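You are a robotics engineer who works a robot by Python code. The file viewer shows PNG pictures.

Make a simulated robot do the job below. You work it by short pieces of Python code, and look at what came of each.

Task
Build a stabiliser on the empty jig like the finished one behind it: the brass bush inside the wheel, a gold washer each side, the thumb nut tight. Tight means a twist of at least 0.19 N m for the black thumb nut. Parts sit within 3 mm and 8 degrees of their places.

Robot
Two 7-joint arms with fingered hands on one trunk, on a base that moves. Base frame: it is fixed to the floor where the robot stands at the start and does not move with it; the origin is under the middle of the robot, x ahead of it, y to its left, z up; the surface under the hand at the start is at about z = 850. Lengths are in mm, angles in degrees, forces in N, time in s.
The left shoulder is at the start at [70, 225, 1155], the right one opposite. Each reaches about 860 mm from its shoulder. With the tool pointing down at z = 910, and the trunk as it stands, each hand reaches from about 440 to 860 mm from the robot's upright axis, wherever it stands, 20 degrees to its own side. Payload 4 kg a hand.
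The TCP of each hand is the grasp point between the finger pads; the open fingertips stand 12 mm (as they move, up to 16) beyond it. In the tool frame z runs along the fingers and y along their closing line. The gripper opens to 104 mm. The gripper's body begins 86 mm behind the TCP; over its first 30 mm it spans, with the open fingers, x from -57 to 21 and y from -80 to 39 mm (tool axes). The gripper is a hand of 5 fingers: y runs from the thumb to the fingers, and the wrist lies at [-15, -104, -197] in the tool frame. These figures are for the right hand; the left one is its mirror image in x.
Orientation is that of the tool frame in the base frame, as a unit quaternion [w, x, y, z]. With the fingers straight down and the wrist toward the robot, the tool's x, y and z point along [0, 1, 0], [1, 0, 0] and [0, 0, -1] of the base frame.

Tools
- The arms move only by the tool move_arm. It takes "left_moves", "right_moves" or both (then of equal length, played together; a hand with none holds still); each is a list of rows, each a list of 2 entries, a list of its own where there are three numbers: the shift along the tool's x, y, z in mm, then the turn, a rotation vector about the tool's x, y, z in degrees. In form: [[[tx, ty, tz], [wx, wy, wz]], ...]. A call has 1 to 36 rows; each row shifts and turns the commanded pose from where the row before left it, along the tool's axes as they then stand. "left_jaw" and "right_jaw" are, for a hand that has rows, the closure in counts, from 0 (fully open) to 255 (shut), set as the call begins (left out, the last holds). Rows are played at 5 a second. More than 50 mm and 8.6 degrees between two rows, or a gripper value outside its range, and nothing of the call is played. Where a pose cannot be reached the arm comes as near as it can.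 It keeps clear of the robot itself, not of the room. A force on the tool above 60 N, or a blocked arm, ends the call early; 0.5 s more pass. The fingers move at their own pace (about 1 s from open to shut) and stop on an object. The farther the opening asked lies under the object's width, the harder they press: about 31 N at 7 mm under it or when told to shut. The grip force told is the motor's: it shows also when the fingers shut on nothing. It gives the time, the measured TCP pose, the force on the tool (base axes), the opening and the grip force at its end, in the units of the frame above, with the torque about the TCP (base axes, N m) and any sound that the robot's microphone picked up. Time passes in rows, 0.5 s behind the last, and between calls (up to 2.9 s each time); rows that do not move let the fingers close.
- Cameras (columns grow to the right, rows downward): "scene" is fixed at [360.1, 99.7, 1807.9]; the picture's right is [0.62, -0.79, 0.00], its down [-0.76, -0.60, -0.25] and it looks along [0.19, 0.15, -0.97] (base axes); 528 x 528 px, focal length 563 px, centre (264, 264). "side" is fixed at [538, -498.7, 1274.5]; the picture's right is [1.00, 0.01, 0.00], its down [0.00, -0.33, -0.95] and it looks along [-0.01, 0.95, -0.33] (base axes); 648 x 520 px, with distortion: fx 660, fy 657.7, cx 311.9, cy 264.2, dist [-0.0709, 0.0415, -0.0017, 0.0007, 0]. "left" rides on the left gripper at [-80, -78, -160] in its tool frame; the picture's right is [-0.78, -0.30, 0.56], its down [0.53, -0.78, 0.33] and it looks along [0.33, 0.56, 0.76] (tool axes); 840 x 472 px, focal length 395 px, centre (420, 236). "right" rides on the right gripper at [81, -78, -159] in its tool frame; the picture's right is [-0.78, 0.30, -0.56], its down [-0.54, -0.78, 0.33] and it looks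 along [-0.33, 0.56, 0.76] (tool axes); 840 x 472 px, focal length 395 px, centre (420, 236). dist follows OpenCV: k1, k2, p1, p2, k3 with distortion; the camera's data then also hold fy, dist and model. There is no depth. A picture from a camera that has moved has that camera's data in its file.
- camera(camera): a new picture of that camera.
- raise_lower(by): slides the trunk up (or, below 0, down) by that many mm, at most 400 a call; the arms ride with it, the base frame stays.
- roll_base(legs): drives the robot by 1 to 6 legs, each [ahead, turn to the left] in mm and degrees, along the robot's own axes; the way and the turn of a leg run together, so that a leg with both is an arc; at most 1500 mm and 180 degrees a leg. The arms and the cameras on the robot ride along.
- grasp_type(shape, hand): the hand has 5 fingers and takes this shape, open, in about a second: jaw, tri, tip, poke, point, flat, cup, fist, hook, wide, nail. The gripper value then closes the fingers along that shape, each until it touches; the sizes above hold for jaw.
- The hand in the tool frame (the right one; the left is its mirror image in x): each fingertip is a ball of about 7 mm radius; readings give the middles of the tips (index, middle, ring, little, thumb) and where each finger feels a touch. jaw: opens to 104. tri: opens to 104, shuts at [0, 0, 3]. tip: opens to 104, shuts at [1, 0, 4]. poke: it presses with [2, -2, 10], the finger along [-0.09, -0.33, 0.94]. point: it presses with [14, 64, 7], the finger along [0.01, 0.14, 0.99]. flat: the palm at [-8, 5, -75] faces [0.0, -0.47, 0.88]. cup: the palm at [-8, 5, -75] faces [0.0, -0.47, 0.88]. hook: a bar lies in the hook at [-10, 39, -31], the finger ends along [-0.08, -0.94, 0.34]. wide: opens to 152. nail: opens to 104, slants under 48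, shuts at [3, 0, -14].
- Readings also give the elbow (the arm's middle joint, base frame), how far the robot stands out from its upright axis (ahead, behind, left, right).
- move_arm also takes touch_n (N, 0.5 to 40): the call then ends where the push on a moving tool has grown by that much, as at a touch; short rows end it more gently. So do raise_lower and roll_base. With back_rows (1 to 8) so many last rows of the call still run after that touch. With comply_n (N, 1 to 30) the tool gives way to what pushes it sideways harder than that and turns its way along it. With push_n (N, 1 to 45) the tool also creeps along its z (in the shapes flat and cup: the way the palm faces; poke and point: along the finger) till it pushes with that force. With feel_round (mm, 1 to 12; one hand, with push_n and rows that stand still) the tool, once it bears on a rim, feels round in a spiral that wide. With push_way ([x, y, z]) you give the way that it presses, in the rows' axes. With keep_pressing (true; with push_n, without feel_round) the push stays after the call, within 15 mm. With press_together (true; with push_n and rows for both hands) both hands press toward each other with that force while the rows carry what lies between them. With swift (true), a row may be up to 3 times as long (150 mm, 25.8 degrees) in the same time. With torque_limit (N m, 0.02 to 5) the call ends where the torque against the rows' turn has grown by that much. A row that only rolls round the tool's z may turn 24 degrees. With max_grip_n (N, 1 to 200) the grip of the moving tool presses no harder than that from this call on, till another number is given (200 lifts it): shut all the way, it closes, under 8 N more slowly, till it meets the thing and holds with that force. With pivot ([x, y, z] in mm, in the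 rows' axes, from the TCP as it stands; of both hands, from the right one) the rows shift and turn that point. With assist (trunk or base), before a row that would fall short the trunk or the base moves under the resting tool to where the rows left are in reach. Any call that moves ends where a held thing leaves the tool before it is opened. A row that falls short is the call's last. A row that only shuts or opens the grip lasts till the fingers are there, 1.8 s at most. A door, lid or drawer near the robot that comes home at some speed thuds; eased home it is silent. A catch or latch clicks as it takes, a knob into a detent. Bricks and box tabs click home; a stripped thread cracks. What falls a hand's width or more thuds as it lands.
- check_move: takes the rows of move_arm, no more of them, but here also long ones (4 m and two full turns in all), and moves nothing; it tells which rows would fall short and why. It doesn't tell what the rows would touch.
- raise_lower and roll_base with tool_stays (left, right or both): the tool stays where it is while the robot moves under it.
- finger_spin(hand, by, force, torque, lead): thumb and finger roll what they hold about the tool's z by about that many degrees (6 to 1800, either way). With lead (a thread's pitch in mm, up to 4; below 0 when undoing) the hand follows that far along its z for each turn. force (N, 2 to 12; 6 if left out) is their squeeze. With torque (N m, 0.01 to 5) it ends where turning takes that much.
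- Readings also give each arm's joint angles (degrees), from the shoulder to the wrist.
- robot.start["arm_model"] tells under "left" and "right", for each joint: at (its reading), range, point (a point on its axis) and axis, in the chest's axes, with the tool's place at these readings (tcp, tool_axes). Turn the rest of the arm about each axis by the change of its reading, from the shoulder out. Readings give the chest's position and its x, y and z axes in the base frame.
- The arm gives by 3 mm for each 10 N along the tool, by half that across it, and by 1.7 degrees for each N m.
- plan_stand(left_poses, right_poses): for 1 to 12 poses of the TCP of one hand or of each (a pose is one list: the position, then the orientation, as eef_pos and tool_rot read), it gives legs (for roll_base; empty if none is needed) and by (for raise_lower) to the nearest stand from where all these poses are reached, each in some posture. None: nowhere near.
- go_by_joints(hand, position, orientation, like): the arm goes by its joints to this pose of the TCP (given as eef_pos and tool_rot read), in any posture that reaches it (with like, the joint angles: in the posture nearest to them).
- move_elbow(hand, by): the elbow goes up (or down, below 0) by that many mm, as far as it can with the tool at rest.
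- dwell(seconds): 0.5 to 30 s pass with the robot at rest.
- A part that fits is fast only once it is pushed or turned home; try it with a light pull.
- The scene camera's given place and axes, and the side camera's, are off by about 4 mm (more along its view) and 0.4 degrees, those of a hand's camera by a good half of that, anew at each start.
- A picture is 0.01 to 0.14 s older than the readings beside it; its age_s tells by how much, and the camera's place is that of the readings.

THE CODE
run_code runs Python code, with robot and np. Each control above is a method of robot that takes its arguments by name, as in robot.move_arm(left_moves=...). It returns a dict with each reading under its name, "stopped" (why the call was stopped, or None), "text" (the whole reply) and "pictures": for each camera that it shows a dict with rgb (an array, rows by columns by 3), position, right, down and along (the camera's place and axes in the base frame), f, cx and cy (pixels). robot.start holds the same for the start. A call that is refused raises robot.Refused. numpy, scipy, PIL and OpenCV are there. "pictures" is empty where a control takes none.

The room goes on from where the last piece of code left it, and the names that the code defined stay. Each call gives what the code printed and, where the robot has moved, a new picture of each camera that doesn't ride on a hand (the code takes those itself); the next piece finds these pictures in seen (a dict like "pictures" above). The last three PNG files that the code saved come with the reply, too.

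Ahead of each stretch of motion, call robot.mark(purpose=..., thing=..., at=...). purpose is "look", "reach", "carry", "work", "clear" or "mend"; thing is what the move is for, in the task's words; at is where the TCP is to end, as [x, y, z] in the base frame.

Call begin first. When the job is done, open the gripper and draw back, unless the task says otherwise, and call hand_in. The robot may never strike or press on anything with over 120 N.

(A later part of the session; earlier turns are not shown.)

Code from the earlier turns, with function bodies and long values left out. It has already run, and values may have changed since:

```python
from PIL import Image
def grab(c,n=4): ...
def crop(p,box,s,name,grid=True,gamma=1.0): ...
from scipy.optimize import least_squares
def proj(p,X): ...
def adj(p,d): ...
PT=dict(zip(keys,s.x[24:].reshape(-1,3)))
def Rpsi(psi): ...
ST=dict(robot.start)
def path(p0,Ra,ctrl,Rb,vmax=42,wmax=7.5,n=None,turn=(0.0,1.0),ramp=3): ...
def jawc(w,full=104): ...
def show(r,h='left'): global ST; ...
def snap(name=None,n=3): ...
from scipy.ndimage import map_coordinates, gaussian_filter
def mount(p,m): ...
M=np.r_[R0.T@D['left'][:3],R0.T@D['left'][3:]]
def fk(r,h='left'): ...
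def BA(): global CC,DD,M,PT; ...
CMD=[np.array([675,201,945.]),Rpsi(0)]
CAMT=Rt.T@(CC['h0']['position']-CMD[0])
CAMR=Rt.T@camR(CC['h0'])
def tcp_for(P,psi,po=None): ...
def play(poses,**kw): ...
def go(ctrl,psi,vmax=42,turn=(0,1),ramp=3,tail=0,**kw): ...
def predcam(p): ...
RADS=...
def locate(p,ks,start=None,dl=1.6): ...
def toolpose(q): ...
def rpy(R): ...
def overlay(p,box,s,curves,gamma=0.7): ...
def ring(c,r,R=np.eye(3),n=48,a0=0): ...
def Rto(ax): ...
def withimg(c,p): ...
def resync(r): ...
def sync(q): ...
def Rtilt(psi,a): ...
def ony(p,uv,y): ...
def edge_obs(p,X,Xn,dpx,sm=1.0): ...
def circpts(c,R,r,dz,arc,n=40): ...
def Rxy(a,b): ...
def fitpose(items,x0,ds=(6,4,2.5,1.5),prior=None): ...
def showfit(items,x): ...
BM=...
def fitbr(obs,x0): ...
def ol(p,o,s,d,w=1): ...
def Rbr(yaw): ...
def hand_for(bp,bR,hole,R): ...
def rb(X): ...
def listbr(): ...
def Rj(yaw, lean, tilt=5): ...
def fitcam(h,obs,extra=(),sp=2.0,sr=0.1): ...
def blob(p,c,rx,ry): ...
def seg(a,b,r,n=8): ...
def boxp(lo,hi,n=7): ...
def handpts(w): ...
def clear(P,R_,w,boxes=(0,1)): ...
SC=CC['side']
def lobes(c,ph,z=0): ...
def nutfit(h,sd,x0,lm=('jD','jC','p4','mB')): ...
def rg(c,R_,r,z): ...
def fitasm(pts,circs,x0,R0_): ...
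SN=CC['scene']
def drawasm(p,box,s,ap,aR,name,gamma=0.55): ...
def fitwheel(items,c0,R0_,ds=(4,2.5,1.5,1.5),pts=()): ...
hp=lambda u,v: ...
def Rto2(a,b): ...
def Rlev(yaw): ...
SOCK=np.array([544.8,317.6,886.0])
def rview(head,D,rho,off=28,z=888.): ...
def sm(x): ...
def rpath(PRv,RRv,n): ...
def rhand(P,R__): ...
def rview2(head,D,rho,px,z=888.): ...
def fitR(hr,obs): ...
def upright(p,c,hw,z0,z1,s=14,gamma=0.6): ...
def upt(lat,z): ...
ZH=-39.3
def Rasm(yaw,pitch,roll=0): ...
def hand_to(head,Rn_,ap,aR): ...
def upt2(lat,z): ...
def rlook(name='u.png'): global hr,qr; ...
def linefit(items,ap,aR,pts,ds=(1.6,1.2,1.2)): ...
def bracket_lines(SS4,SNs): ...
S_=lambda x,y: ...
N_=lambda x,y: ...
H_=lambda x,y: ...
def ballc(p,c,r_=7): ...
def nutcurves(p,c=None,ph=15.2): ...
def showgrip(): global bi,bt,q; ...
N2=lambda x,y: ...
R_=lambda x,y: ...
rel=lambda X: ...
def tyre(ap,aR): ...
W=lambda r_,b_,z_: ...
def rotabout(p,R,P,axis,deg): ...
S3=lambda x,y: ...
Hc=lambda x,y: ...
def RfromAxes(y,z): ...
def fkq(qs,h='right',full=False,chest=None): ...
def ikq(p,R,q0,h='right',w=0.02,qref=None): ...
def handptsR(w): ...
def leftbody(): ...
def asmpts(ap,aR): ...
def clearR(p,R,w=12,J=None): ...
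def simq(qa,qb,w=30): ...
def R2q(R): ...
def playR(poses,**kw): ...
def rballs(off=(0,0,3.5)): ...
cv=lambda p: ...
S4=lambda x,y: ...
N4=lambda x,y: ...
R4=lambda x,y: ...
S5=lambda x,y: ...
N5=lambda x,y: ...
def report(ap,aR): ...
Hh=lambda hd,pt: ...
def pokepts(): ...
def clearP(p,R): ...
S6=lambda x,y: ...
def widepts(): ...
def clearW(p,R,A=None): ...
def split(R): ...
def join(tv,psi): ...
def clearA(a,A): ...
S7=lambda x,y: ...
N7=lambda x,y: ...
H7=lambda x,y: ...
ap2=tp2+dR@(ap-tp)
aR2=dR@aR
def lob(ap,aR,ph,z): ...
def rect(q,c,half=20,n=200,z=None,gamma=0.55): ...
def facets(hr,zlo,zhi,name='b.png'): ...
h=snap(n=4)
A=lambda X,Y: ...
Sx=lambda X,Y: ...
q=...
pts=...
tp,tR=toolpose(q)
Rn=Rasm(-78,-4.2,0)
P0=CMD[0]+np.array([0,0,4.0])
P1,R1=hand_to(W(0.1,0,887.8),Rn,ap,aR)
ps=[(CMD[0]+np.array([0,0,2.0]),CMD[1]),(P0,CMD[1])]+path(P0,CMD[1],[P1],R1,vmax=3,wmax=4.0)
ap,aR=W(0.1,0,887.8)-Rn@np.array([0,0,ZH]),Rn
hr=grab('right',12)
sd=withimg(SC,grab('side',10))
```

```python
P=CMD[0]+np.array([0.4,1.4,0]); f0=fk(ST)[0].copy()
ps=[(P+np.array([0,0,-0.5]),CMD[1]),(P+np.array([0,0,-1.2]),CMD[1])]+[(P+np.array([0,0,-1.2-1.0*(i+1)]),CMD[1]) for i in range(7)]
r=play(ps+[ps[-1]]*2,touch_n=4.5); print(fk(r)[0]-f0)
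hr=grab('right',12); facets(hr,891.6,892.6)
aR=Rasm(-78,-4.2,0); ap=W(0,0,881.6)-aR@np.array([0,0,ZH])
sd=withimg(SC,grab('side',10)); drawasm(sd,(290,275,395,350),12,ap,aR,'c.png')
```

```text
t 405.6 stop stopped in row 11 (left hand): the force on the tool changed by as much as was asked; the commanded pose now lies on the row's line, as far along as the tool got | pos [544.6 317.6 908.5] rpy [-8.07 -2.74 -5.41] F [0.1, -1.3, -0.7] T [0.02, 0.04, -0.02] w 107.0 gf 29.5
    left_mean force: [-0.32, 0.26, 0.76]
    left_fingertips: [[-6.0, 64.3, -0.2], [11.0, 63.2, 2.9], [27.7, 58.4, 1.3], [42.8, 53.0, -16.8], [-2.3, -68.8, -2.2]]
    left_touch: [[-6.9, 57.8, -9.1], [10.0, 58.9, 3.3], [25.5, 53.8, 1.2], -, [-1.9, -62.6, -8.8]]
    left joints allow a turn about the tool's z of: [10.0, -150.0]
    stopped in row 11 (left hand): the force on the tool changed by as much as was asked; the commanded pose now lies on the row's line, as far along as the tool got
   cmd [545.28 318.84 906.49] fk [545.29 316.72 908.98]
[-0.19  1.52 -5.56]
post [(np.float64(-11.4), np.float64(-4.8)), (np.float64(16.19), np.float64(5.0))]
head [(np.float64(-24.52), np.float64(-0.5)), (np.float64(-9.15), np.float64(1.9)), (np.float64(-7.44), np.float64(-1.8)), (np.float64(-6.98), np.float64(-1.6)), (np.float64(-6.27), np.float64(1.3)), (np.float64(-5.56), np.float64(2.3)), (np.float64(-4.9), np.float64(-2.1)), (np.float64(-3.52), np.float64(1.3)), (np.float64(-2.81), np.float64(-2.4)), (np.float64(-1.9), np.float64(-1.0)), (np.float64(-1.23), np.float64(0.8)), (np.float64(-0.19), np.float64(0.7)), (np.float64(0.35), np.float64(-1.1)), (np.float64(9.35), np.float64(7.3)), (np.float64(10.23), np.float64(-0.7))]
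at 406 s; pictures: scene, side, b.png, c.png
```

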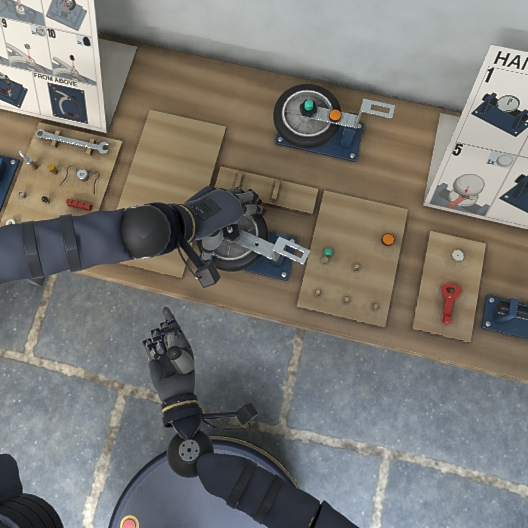

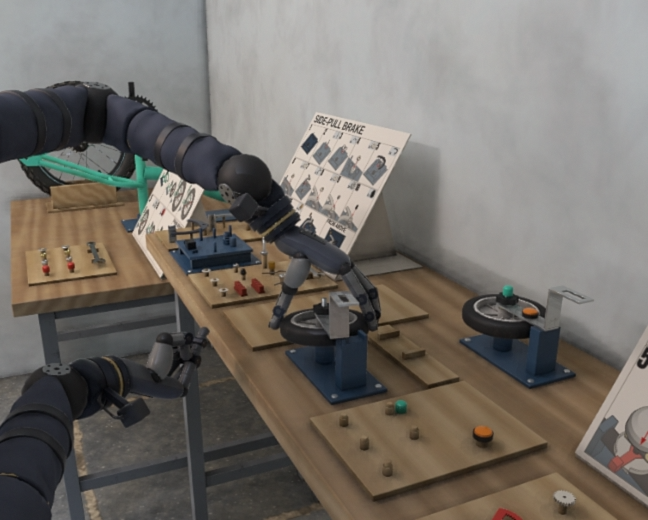

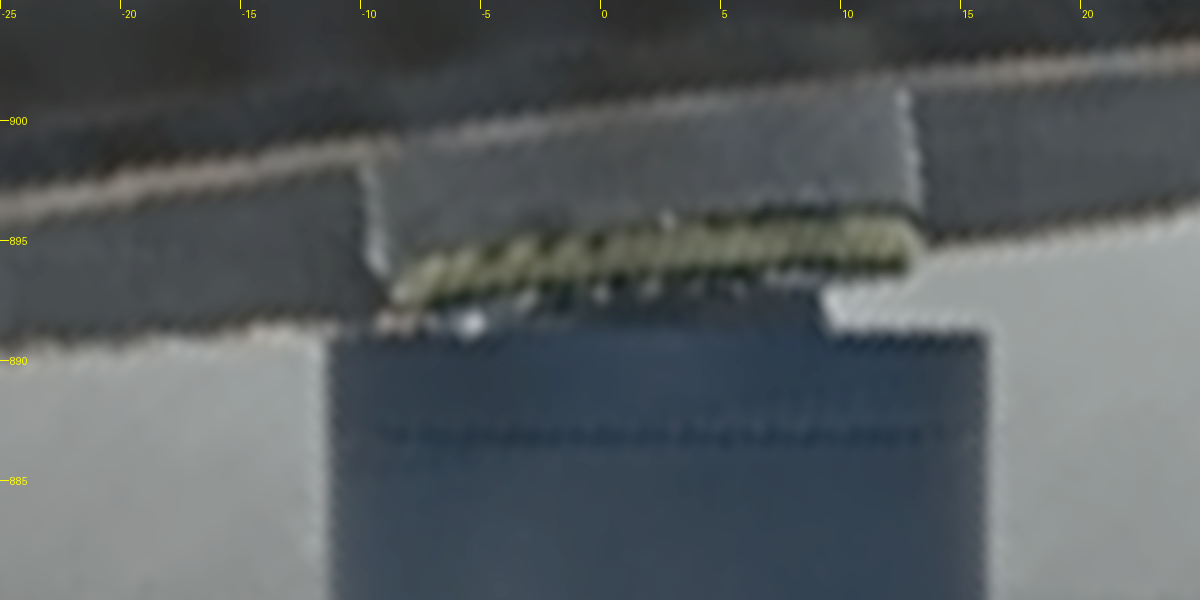

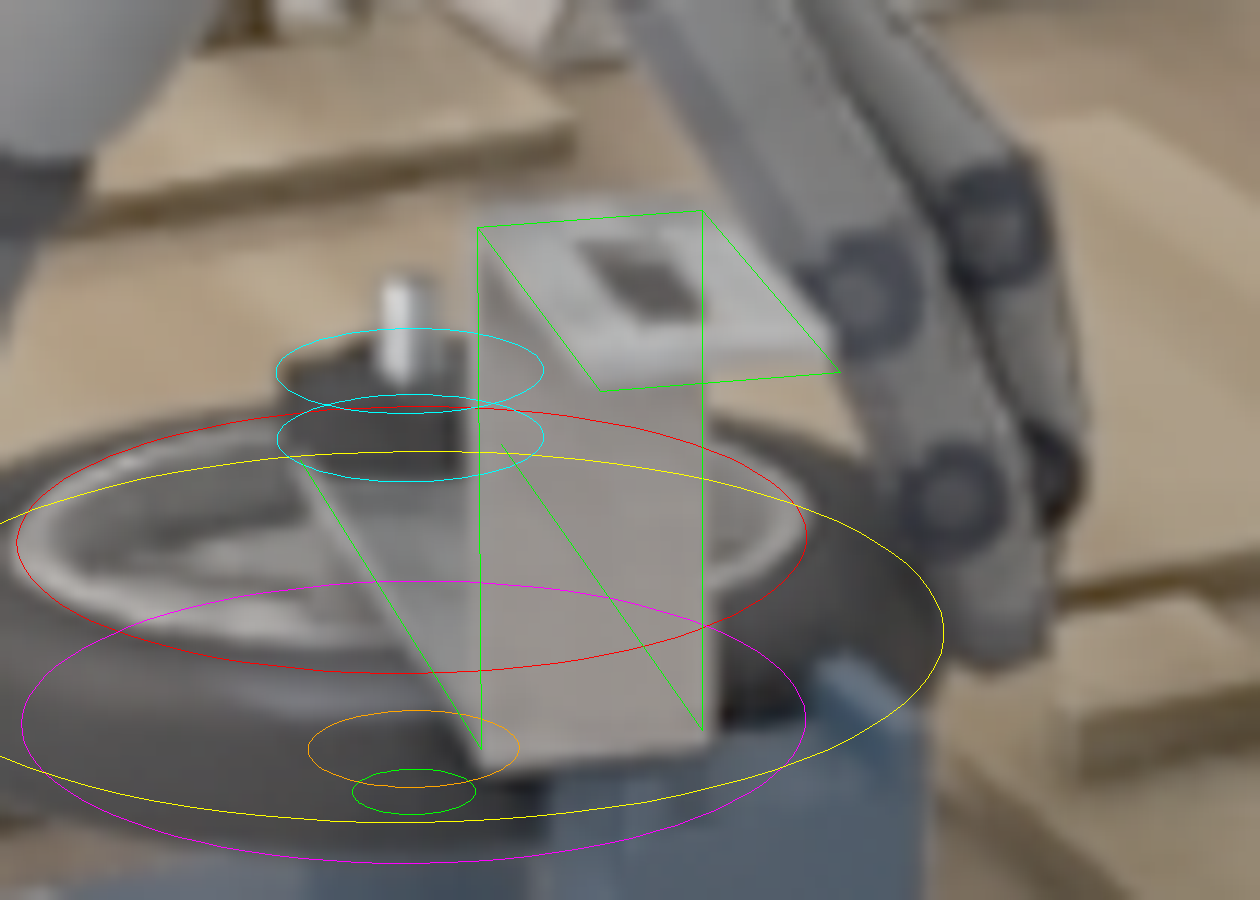

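```python
CMD[0]=np.array([544.9,318.6,907.5])
PB=np.array([0.25,-0.4,7.4])
Rn=Rpsi(19); nutc=W(0,0,881.6)+Rasm(-78,-5,0)@np.array([0,0,39.0+7.0])
P1=nutc-Rn@PB+np.array([0,0,34]); print(nutc,P1)
robot.mark(purpose='clear',thing='wheel',at=[float(v) for v in P1])
r=play([(CMD[0],CMD[1])]*3,left_jaw=jawc(146,152))
hr=grab('right',8); facets(hr,891.6,892.6)
ps=path(CMD[0],CMD[1],[CMD[0]+np.array([0,0,35]),P1],Rn,vmax=14,turn=(0.3,1.0)); print(len(ps))
sd=withimg(SC,grab('side',10)); drawasm(sd,(270,265,400,350),9,ap,aR,'c.png')
```

```text
[543.97 321.52 927.42] [544.43 321.42 968.82]
t 407.1 stop None | pos [544.8 317.8 908.3] rpy [-8.15 -2.83 -5.49] F [-0.2, -0.2, 0.8] T [0.0, 0.01, 0.0] w 144.8 gf 0.0
    left_mean force: [-0.17, -0.34, -0.18]
    left_fingertips: [[-5.6, 79.7, -11.2], [11.0, 80.1, -10.0], [27.2, 79.7, -14.0], [44.8, 74.2, -32.8], [0.0, -81.6, -11.6]]
    left joints allow a turn about the tool's z of: [10.0, -150.0]
   cmd [544.9 318.6 907.5] fk [545.83 317.14 909.16]
post [(np.float64(-11.4), np.float64(-4.8)), (np.float64(16.19), np.float64(5.2))]
head [(np.float64(-20.73), np.float64(1.1)), (np.float64(-20.06), np.float64(0.6)), (np.float64(-19.4), np.float64(-1.6)), (np.float64(-18.77), np.float64(0.5)), (np.float64(-18.15), np.float64(0.5)), (np.float64(-16.9), np.float64(0.5)), (np.float64(-15.94), np.float64(1.3)), (np.float64(-14.85), np.float64(0.6)), (np.float64(-14.31), np.float64(-0.5)), (np.float64(-13.81), np.float64(0.9)), (np.float64(-13.15), np.float64(-1.3)), (np.float64(-12.1), np.float64(0.5)), (np.float64(-11.15), np.float64(1.2)), (np.float64(-10.52), np.float64(-0.9)), (np.float64(-9.31), np.float64(1.8)), (np.float64(-7.44), np.float64(-3.7)), (np.float64(-6.69), np.float64(0.5)), (np.float64(-5.85), np.float64(0.7)), (np.float64(-4.81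), np.float64(0.8)), (np.float64(-4.02), np.float64(-0.8)), (np.float64(-1.98), np.float64(-2.0)), (np.float64(-1.27), np.float64(0.8)), (np.float64(0.06), np.float64(-0.8)), (np.float64(4.23), np.float64(0.9)), (np.float64(8.31), np.float64(-0.5)), (np.float64(9.4), np.float64(6.8)), (np.float64(10.27), np.float64(-0.5)), (np.float64(12.73), np.float64(-0.5))]
8
at 407 s; pictures: scene, side, b.png, c.png
```

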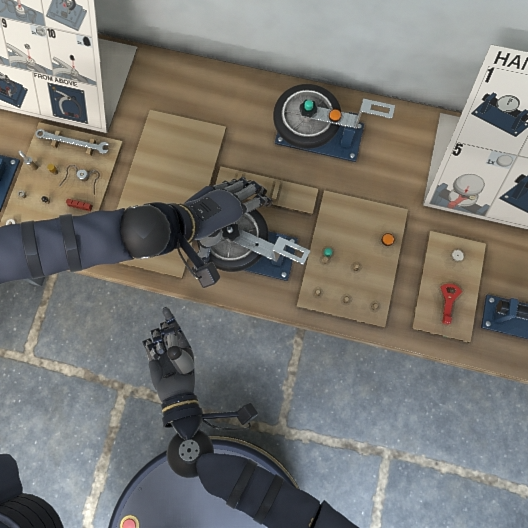

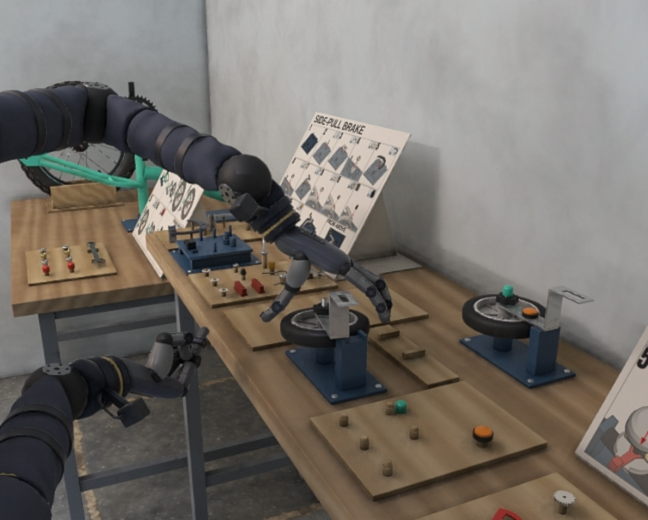

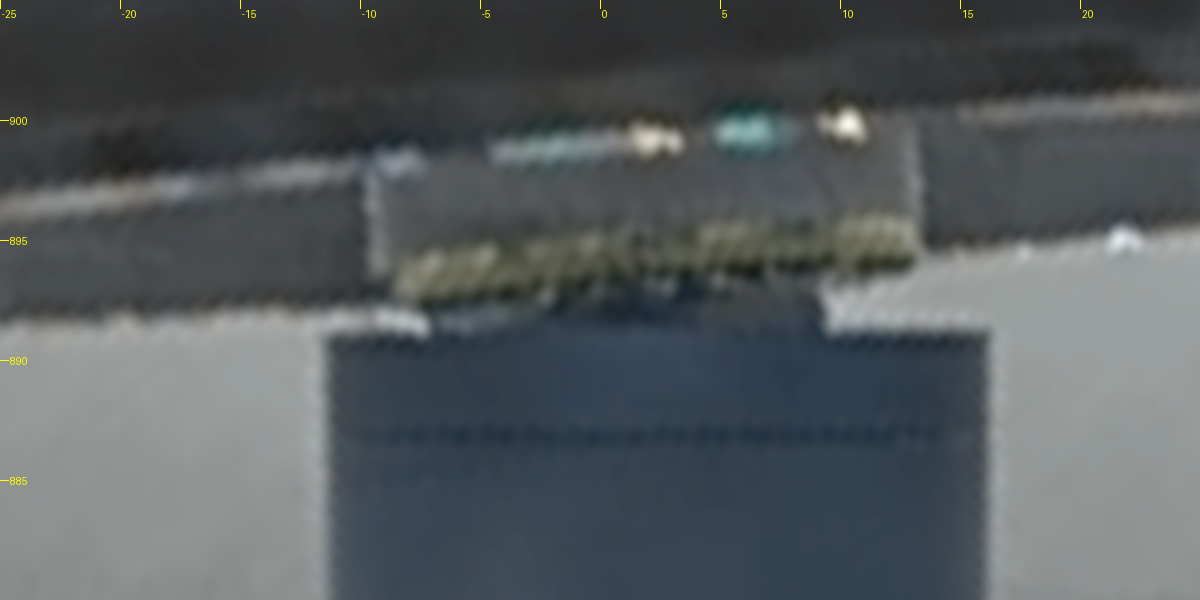

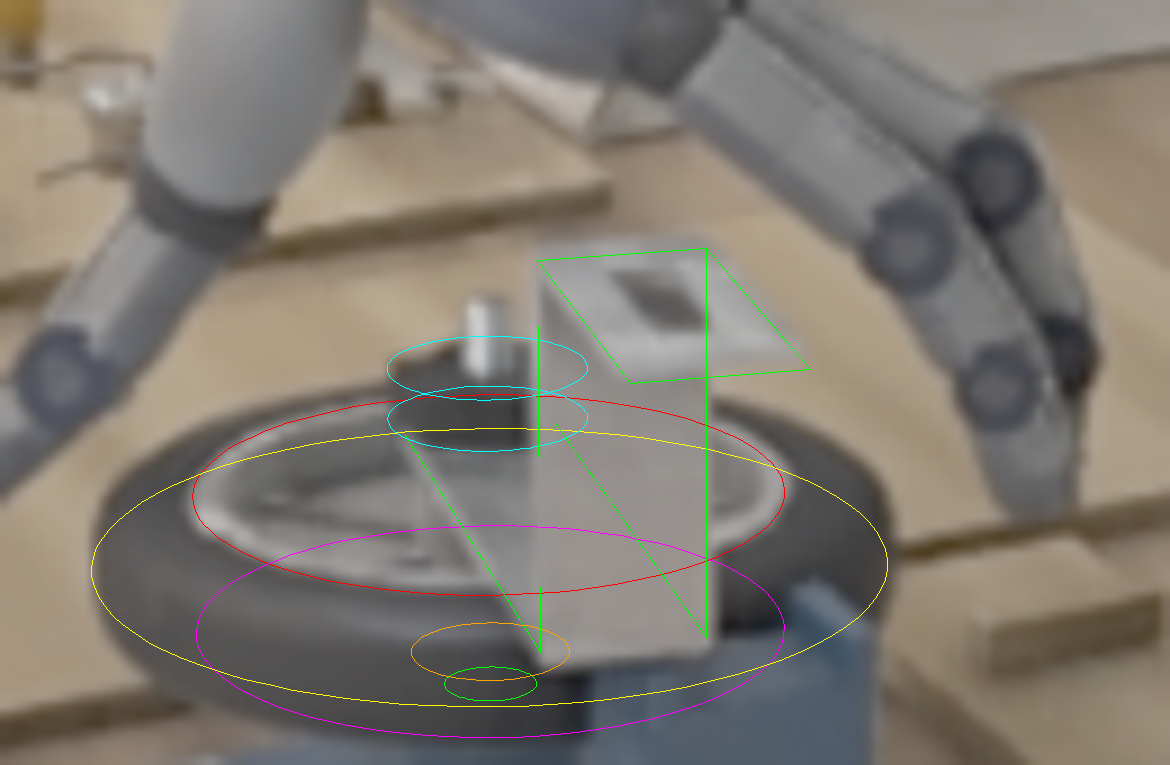

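```python
robot.mark(purpose='reach',thing='black thumb nut',at=[float(v) for v in nutc-Rn@PB])
r=play(ps)
r=show(robot.grasp_type(shape='tip',hand='left'))
h=snap(n=4)
q=locate(h,['jD','p1','p3','p4','mB'],dl=2.0)
def lmk(q,ks,name):
    ims=[]; BX={}
    for k in ks:
        uv=proj(q,PT[k]); b=(int(uv[0])-14,int(uv[1])-14,int(uv[0])+14,int(uv[1])+14); BX[k]=b
        ims.append(overlay(q,b,12,[(rg(PT[k],np.eye(3),RADS.get(k) or 6.7,0),'red')],gamma=0.7))
    S=Image.new('RGB',(336*3,336*((len(ks)+2)//3)))
    for i,im in enumerate(ims): S.paste(im,((i%3)*336,(i//3)*336))
    S.save(name); return BX
BX=lmk(q,['jD','p1','p3','p4','mB','refl'],'a.png')
Image.fromarray(h['rgb']).resize((1680,944),Image.BICUBIC).save('b.png')
```

```text
t 409.2 stop None | pos [544.6 319.8 970.2] rpy [-0.29  0.21 19.12] F [0.1, -0.6, 0.1] T [0.01, 0.03, -0.01] w 144.8 gf 0.1
    left_fingertips: [[-5.6, 79.7, -11.2], [11.0, 80.1, -10.0], [27.2, 79.7, -14.0], [44.8, 74.2, -32.8], [0.0, -81.6, -11.6]]
    left joints allow a turn about the tool's z of: [210.0, -120.0]
   cmd [544.43 321.42 968.82] fk [544.72 319.83 970.43]
t 410.1 stop None | pos [544.5 319.8 970.1] rpy [-0.13  0.19 19.12] F [0.4, 0.0, 0.2] T [-0.01, -0.01, 0.0] w 92.0 gf 0.0
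    left_fingertips: [[0.0, 58.3, 2.8], [8.0, -1.5, -41.7], [24.4, -6.4, -49.6], [35.6, -8.1, -54.7], [0.2, -60.0, 0.7]]
   jD [1.98 0.75] 0.05;   p1 [ 2.23 -0.04] 0.09;   p3 [0.48 1.24] 0.1;   p4 [-0.66  0.01] 0.07;   mB [-1.95 -2.89] 0.04;
  d [-2.71  0.6   4.21  0.02 -0.02 -0.08] res 2.7194329109024697 tcp [543.49 323.02 976.48] cmd [544.43 321.42 968.82]
at 410 s; pictures: scene, side, a.png, b.png
```

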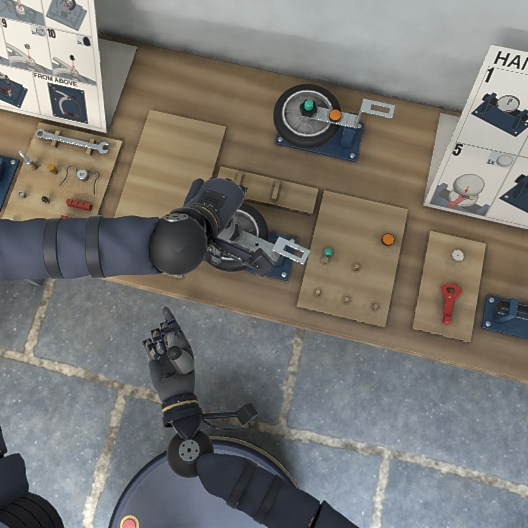

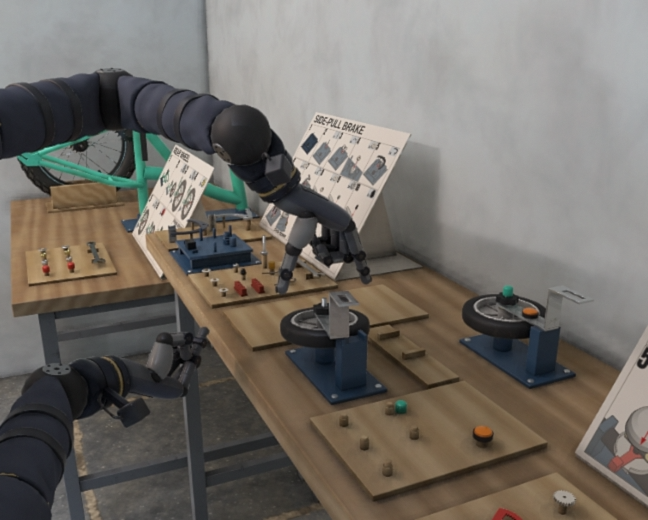

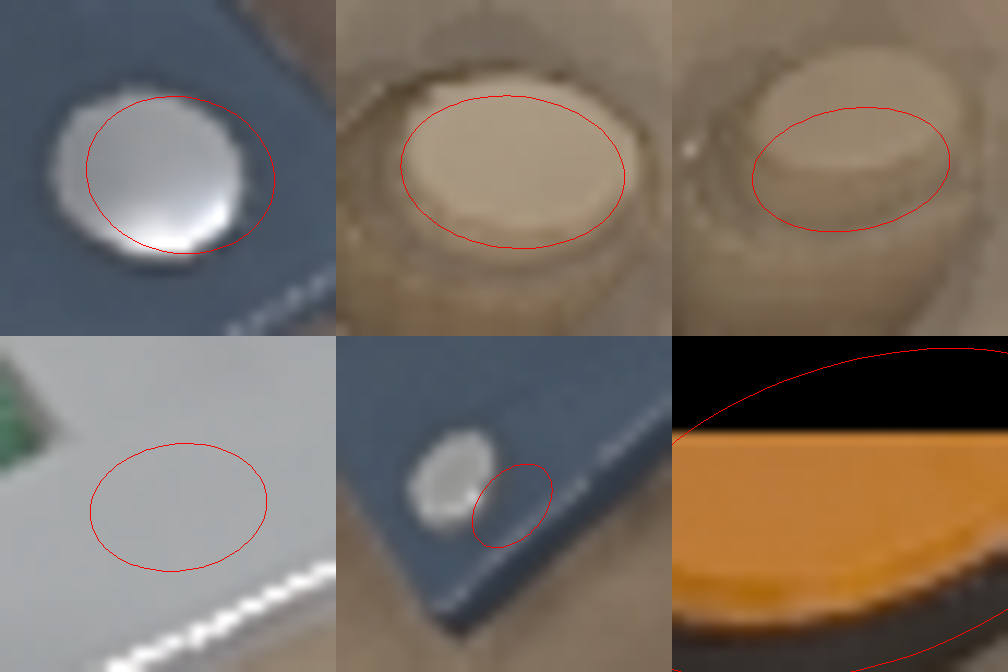

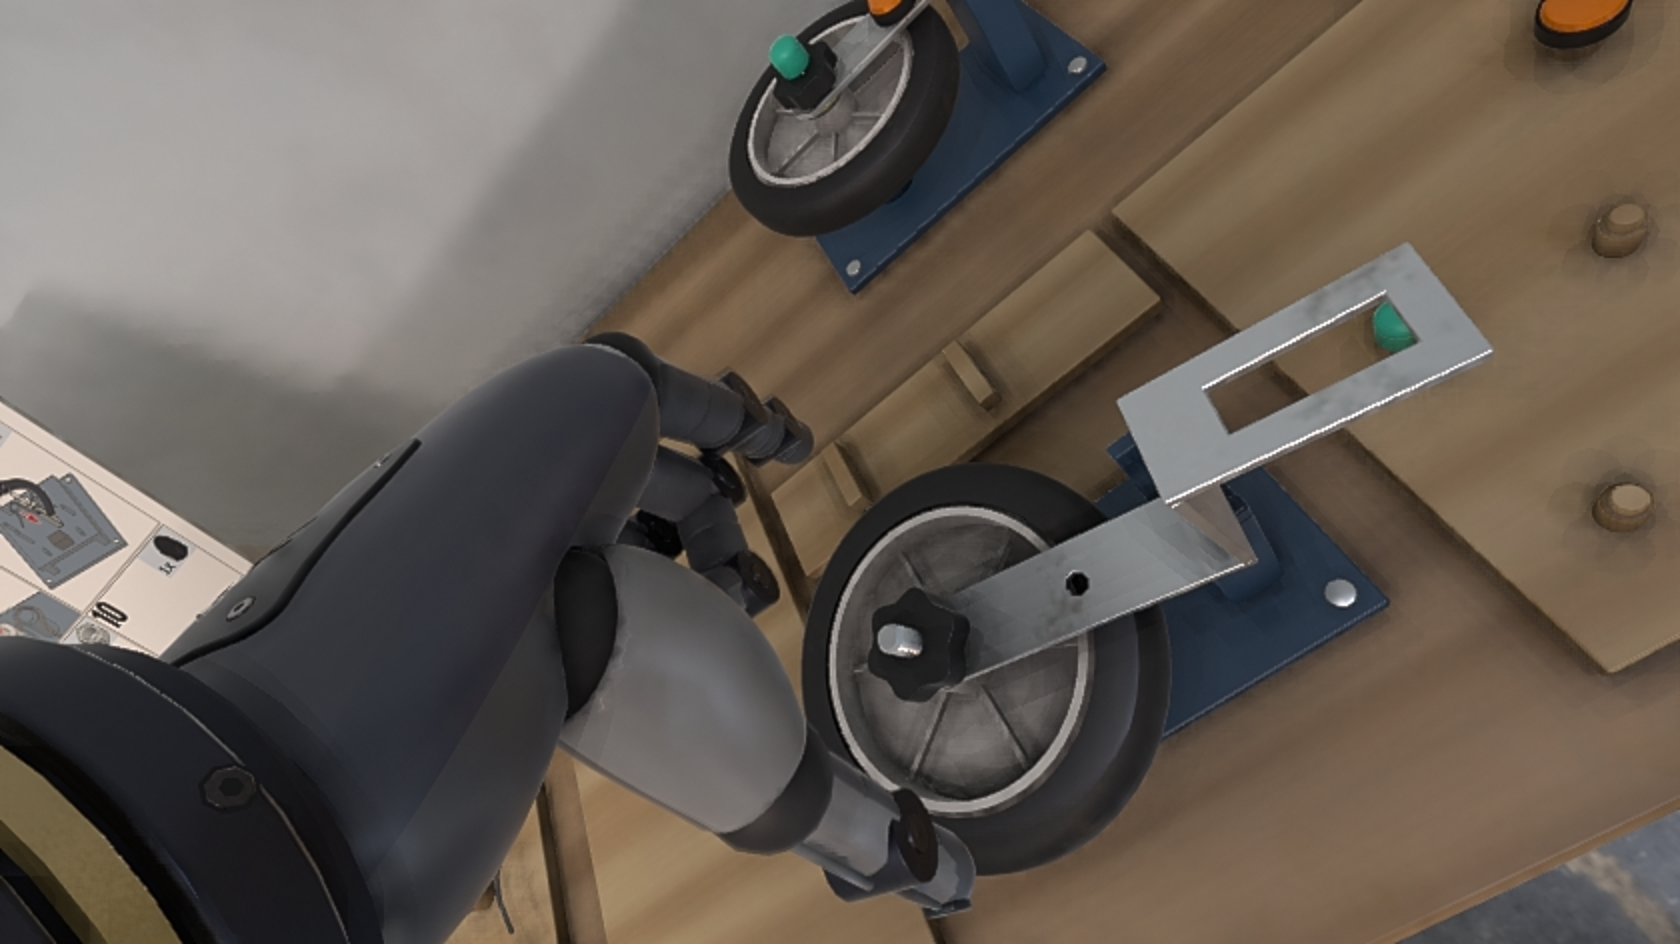

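```python
obs=[(PT[k],np.array([BX[k][0]+c[0]/12-0.5,BX[k][1]+c[1]/12-0.5])) for k,c in dict(jD=(148,173),p1=(188,152),p3=(187,108),mB=(117,143)).items()]
B2=lambda X,Y: np.array([X/2-0.5,Y/2-0.5])
obs+=[(PT['mD'],B2(1078,65))]
q=fitcam(h,obs)
tp,tR=toolpose(q); print(tp,rpy(tR),CMD[0],rpy(CMD[1]))
sd=withimg(SC,grab('side',10))
Sx=lambda X,Y: np.array([270+X/9-0.5-0.3,265+Y/9-0.5])
pts=[(q,'tBL',B2(1118,400),1),(q,'tFL',B2(1166,501),1),(q,'tBR',B2(1408,242),1),(q,'tFR',B2(1491,349),1),(q,'S',B2(1077,583),1),(q,(0,0,22.1),B2(889,637),1),(q,'iF',B2(1248,563),.5),
     (sd,(0,0,22.1),Sx(488,303),1),(sd,'tFL',Sx(535,240),.7),(sd,'tFR',Sx(630,358),.7),(sd,'tBR',Sx(805,345),.7)]
ap,aR=fitasm(pts,[],ap,aR); report(ap,aR)
ims=[overlay(q,(420,285,495,360),8,[(lob(ap,aR,ph,11.4),'cyan'),(rg(ap,aR,4,11.4),'red'),(rg(ap,aR,3.4,22.1),'red')],gamma=0.4) for ph in (-58,-53,-48)]
S=Image.new('RGB',(600*3,600))
for i,im in enumerate(ims): S.paste(im,(i*600,0))
S.save('b.png')
```

```text
d [-1.48 -0.73 -3.48 -0.01  0.01 -0.08] res [ 0.  -0.  -0.1  0.1  0.1  0.1  0.1 -0.   0.  -0.1]
[544.16 321.04 968.17] [-0.15  0.27 18.99] [544.43 321.42 968.82] [ 0.  0. 19.]
hole [544.93 321.8  918.23] ZYX [-78.59  -5.81   0.37] axis [-0.03  0.1   0.99] res [-0.6  0.3 -1.   0.4 -0.  -0.4  1.2 -0.4  0.5  0.2 -0.6  0.1 -0.9  0.   1.   1.5  0.3  1.5 -0.3  1.   0.1  0.8]
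nut [544.7 322.5 925.5] [ -4.5   2.  925.5]
headbot [546.  317.9 879.1] [  0.2   1.2 879.1]
washer [545.8 318.5 884.4] [ -0.4   1.3 884.4]
wheelc [545.4 319.9 899.3] [ -1.9   1.5 899.3]
bolttop [544.3 324.  940.2] [ -6.    2.2 940.2]
footF [551.3 231.4 924.3] [ 81.1 -29.9 924.3]
footB [574.1 236.  924.4] [ 86.4  -7.3 924.4]
tabend [582.4 192.8 985.2] [129.2 -17.7 985.2]
com [548.5 304.2 910. ] [ 13.7  -2.2 910. ]
low [-51.83   9.6  883.11] high [ 48.11  -6.51 915.55] rmax [ 59.13   2.43 902.43]
pillar gap 10.87222169968419 [ 59.13   2.43 902.43]
axis rb [-0.1   0.02  0.99] tilt 5.820642263818941 x [ 0.97 -0.23  0.1 ]
at 410 s; pictures: b.png
```

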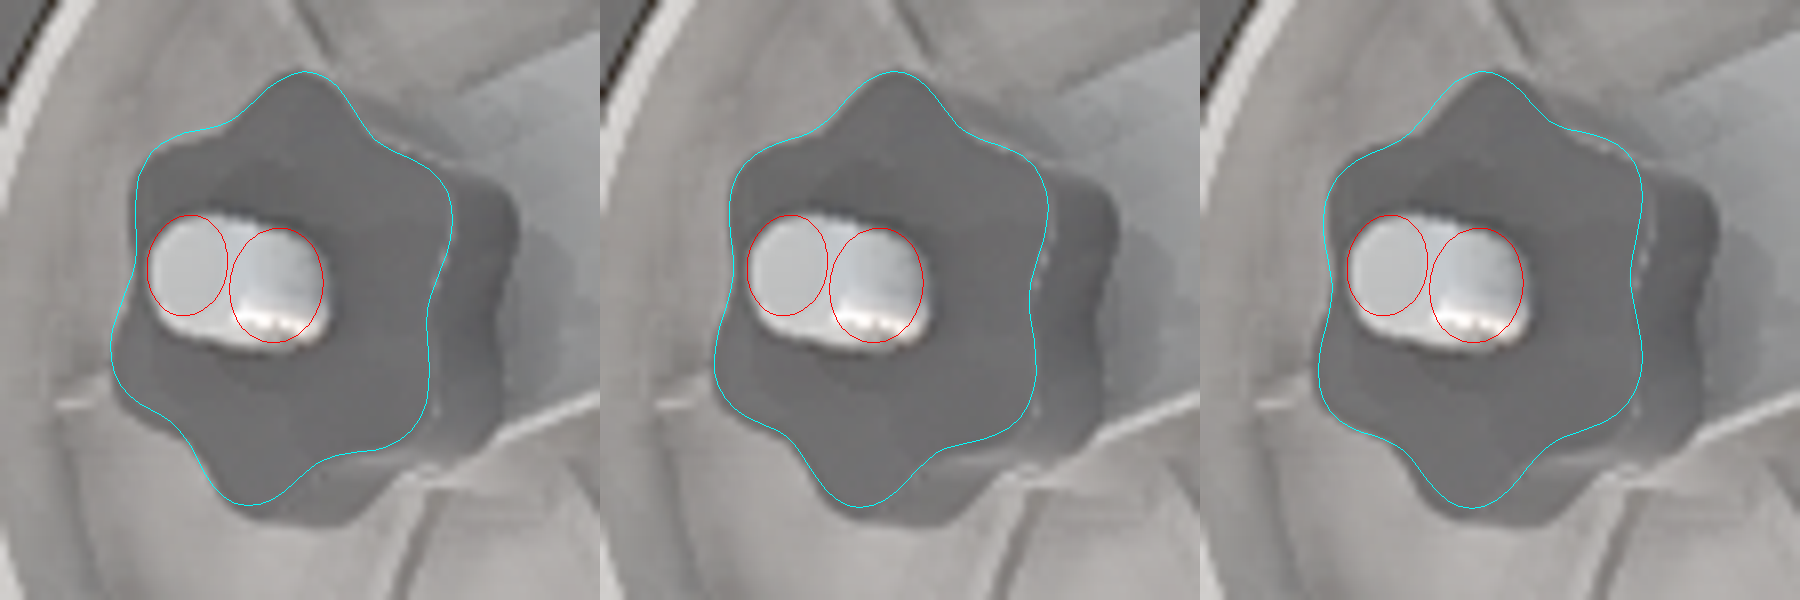

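```python
def jfit(h,obs,hp_,sp_,x0,zh=881.7):
    q0=mount(h,M)
    def f(x):
        qq=adj(q0,x[:6]); Ra=Rasm(*x[6:9]); a=W(x[9],x[10],zh+x[11])-Ra@np.array([0,0,ZH])
        G=lambda X: a+Ra@np.array(BM[X] if isinstance(X,str) else X)
        return np.r_[x[:3]/2.0,x[3:6]/0.1,x[9:]/0.25,np.concatenate([(proj(qq,X)-uv)/0.4 for X,uv in obs]),np.concatenate([w*(proj(qq,G(X))-uv)/0.6 for X,uv,w in hp_]),np.concatenate([w*(proj(sd,G(X))-uv)/0.5 for X,uv,w in sp_])]
    s=least_squares(f,np.r_[np.zeros(6),x0,0,0,0],loss='soft_l1'); x=s.x; Ra=Rasm(*x[6:9])
    print(np.round(x,2),np.round(s.fun[9:],1)); return adj(q0,x[:6]),W(x[9],x[10],zh+x[11])-Ra@np.array([0,0,ZH]),Ra
q,ap,aR=jfit(h,obs,[(X,uv,w) for p_,X,uv,w in pts if p_ is not sd],[(X,uv,w) for p_,X,uv,w in pts if p_ is sd],[-78.5,-5,0])
report(ap,aR); tp,tR=toolpose(q); print(tp,rpy(tR))
overlay(q,(420,285,495,360),10,[(lob(ap,aR,-53,11.4),'cyan'),(rg(ap,aR,4,11.4),'red'),(rg(ap,aR,3.4,22.1),'red')],gamma=0.4).save('b.png')
drawasm(sd,(270,265,400,350),9,ap,aR,'c.png')
```

```text
[ -1.01  -0.99  -1.56   0.08   0.23  -0.06 -78.55  -5.66  -0.17  -0.25   0.22  -0.53] [ 0.8 -1.  -2.   0.1 -0.7  1.4  2.4 -0.   1.3 -0.3 -0.6  0.3 -1.5  0.3  0.5 -0.9  2.6 -1.2  1.2  1.1 -0.9  0.7 -1.1  0.5  1.3  0.2  0.5  0.9 -0.6
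 -0.1  0.1 -0.1]
nut [544.1 322.5 927.5] [ -4.7   1.4 927.5]
headbot [544.9 317.9 881.2] [ -0.3   0.2 881.2]
washer [544.8 318.4 886.4] [ -0.8   0.4 886.4]
wheelc [544.6 319.9 901.4] [ -2.2   0.7 901.4]
bolttop [543.9 323.9 942.3] [ -6.1   1.8 942.3]
footF [550.7 231.4 926.2] [ 80.9 -30.5 926.2]
footB [573.4 236.  926.1] [ 86.1  -7.9 926.1]
tabend [582.4 192.7 986.8] [129.2 -17.8 986.8]
com [547.8 304.2 912. ] [ 13.4  -2.9 912. ]
low [-51.08  13.98 885.3 ] high [ 46.71 -12.52 917.45] rmax [ 58.81   1.63 904.19]
pillar gap 11.185828697097108 [ 58.81   1.63 904.19]
axis rb [-0.1   0.03  1.  ] tilt 5.6653412706321316 x [ 0.97 -0.23  0.1 ]
[543.99 321.04 970.07] [ 0.    0.45 19.01]
at 410 s; pictures: b.png, c.png
```

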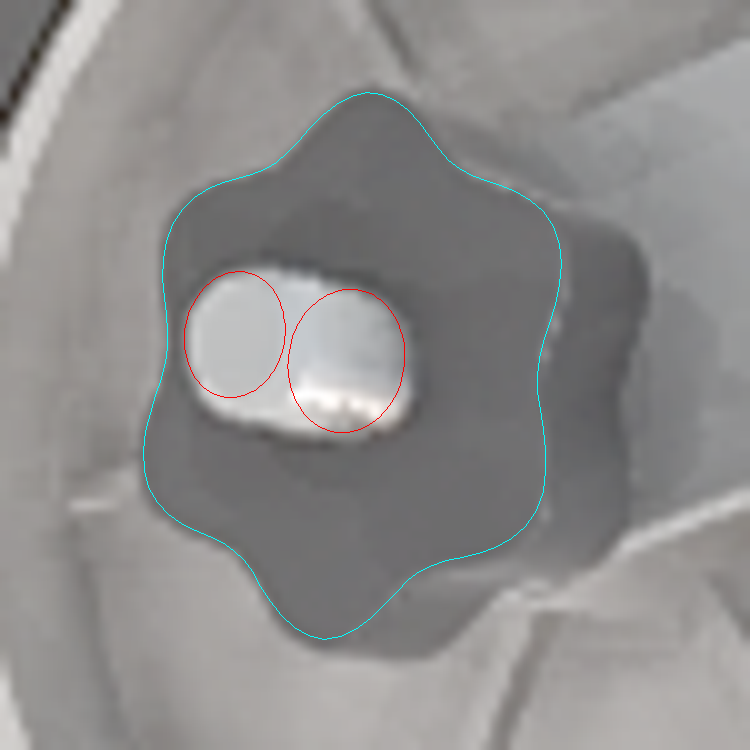

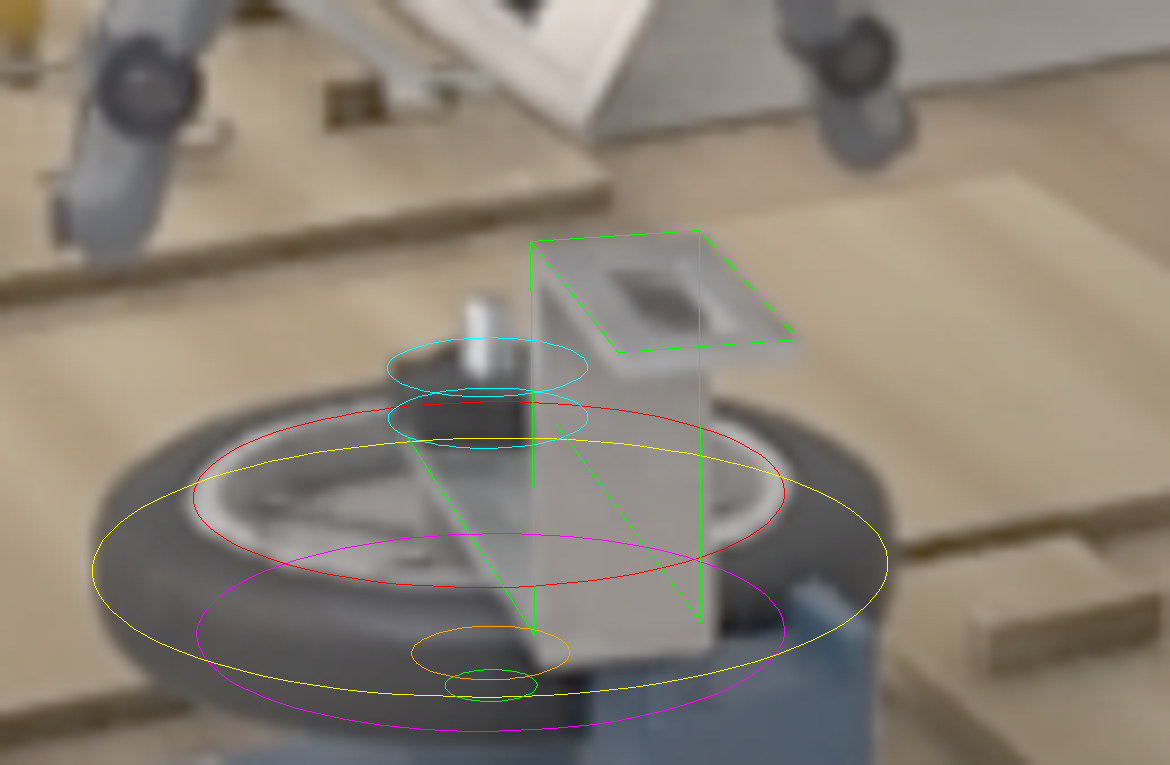

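```python
CMD[0]=tp.copy(); CMD[1]=Rpsi(19)
nutc=ap+aR@np.array([0,0,7.3])+np.array([0.2,0,0]); Rn=Rpsi(18.5)
P1=nutc-Rn@PB+np.array([0,0,-0.4]); print(P1)
f0=fk(ST)[0].copy(); c0=CMD[0].copy()
ps=path(CMD[0],CMD[1],[P1],Rn,vmax=9); print(len(ps))
r=play(ps+[ps[-1]]*1,left_jaw=jawc(40),max_grip_n=14,touch_n=4)
print(fk(r)[0]-f0,CMD[0]-c0)
h=snap(n=4); sd=withimg(SC,grab('side',10))
crop(h,(340,220,500,400),6,'a.png',gamma=0.5)
drawasm(sd,(295,275,365,335),14,ap,aR,'c.png')
```

```text
[544.77 322.34 934.55]
7
t 412.4 stop None | pos [544.8 321.4 933.3] rpy [-0.11  0.35 18.96] F [0.1, -0.1, -0.1] T [0.02, -0.01, 0.0] w 39.8 gf 0.2
    left_fingertips: [[-0.7, 27.4, 3.8], [8.9, -3.7, -47.3], [24.8, -7.4, -55.3], [36.7, -7.8, -61.1], [0.1, -28.2, 3.1]]
    left joints allow a turn about the tool's z of: [210.0, -120.0]
   cmd [544.77 322.34 934.55] fk [544.75 321.75 934.16]
[  0.07   1.95 -36.28] [  0.78   1.3  -35.53]
at 412 s; pictures: scene, side, a.png, c.png
```

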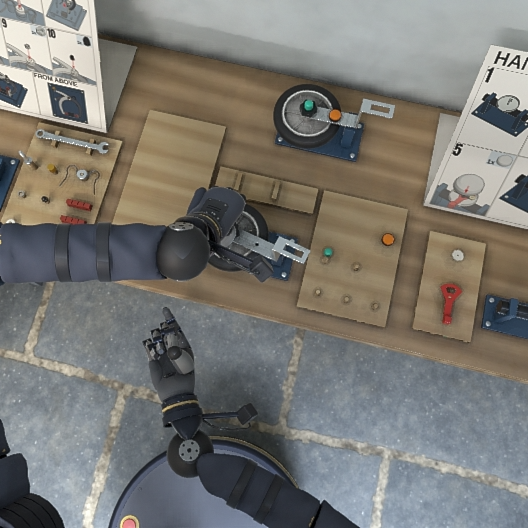

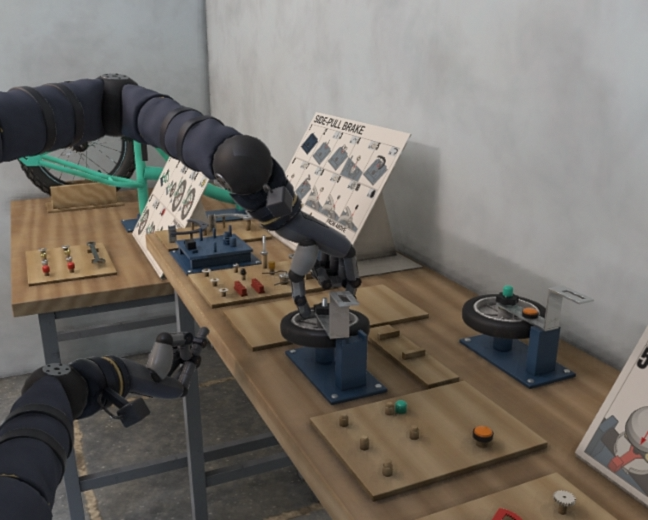

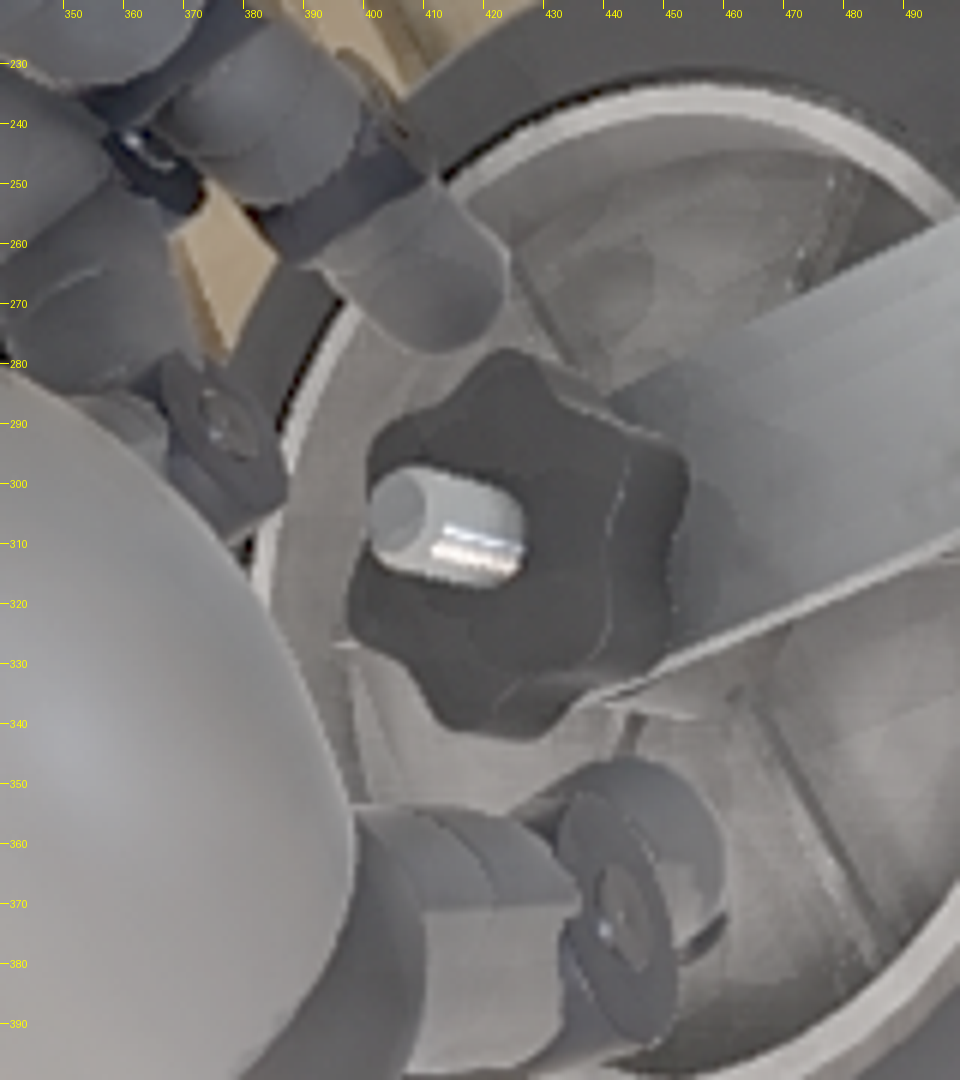

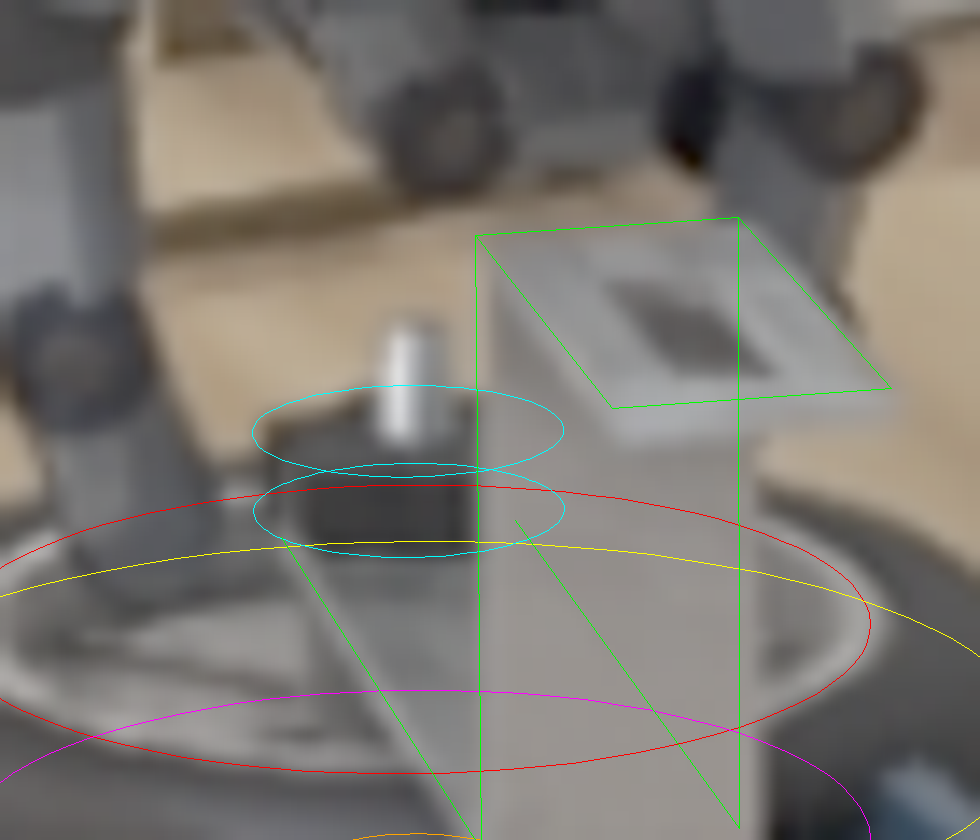

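```python
def camat(h,P,R_):
    q=dict(h); Rc=R_@CAMR; q['position']=P+R_@CAMT; q['right'],q['down'],q['along']=Rc.T; return q
def balls(P,R_,r=None):
    r=r or ST; t=np.array(r['left_fingertips']); return [P+R_@(t[i]+np.array([0,0.5,3.7])) for i in (0,4)]
Pn=tp+(fk(ST)[0]-f0); Rm=toolpose(mount(h,M))[1]
def f(x):
    qq=camat(h,Pn+x,Rm); return np.r_[x/np.array([.5,.5,.4]),(proj(qq,ap+aR@[0,0,22.1])-[405.7,304.8])/0.3,(proj(qq,ap+aR@[0,0,11.4])-[418.3,308.2])/0.5]
s=least_squares(f,np.zeros(3)); print(s.x,s.fun); Pn=Pn+s.x; qq=camat(h,Pn,Rm)
bl=balls(Pn,Rm); mid=(bl[0]+bl[1])/2; print('mid-nut (tool axes)',Rm.T@(mid-nutc),'world',mid-nutc,rpy(Rm))
overlay(qq,(370,240,480,390),7,[(lob(ap,aR,-53,11.4),'cyan'),(lob(ap,aR,-53,3.4),'blue'),(rg(ap,aR,3.4,22.1),'red'),(ballc(qq,bl[0]),'yellow'),(ballc(qq,bl[1]),'yellow'),(np.array(bl),'yellow')],gamma=0.45).save('a.png')
overlay(sd,(295,275,365,335),14,[(lob(ap,aR,-53,11.4),'cyan'),(lob(ap,aR,-53,3.4),'blue'),(ballc(sd,bl[0]),'yellow'),(ballc(sd,bl[1]),'yellow')],gamma=0.45).save('c.png')
```

```text
[-0.21 -1.17 -0.49] [-0.42 -2.34 -1.23 -0.81 -0.09  2.79  0.31]
mid-nut (tool axes) [-0.77 -0.58  1.4 ] world [-0.31 -0.92 -1.4 ] [-0.16  0.37 18.94]
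at 412 s; pictures: a.png, c.png
```

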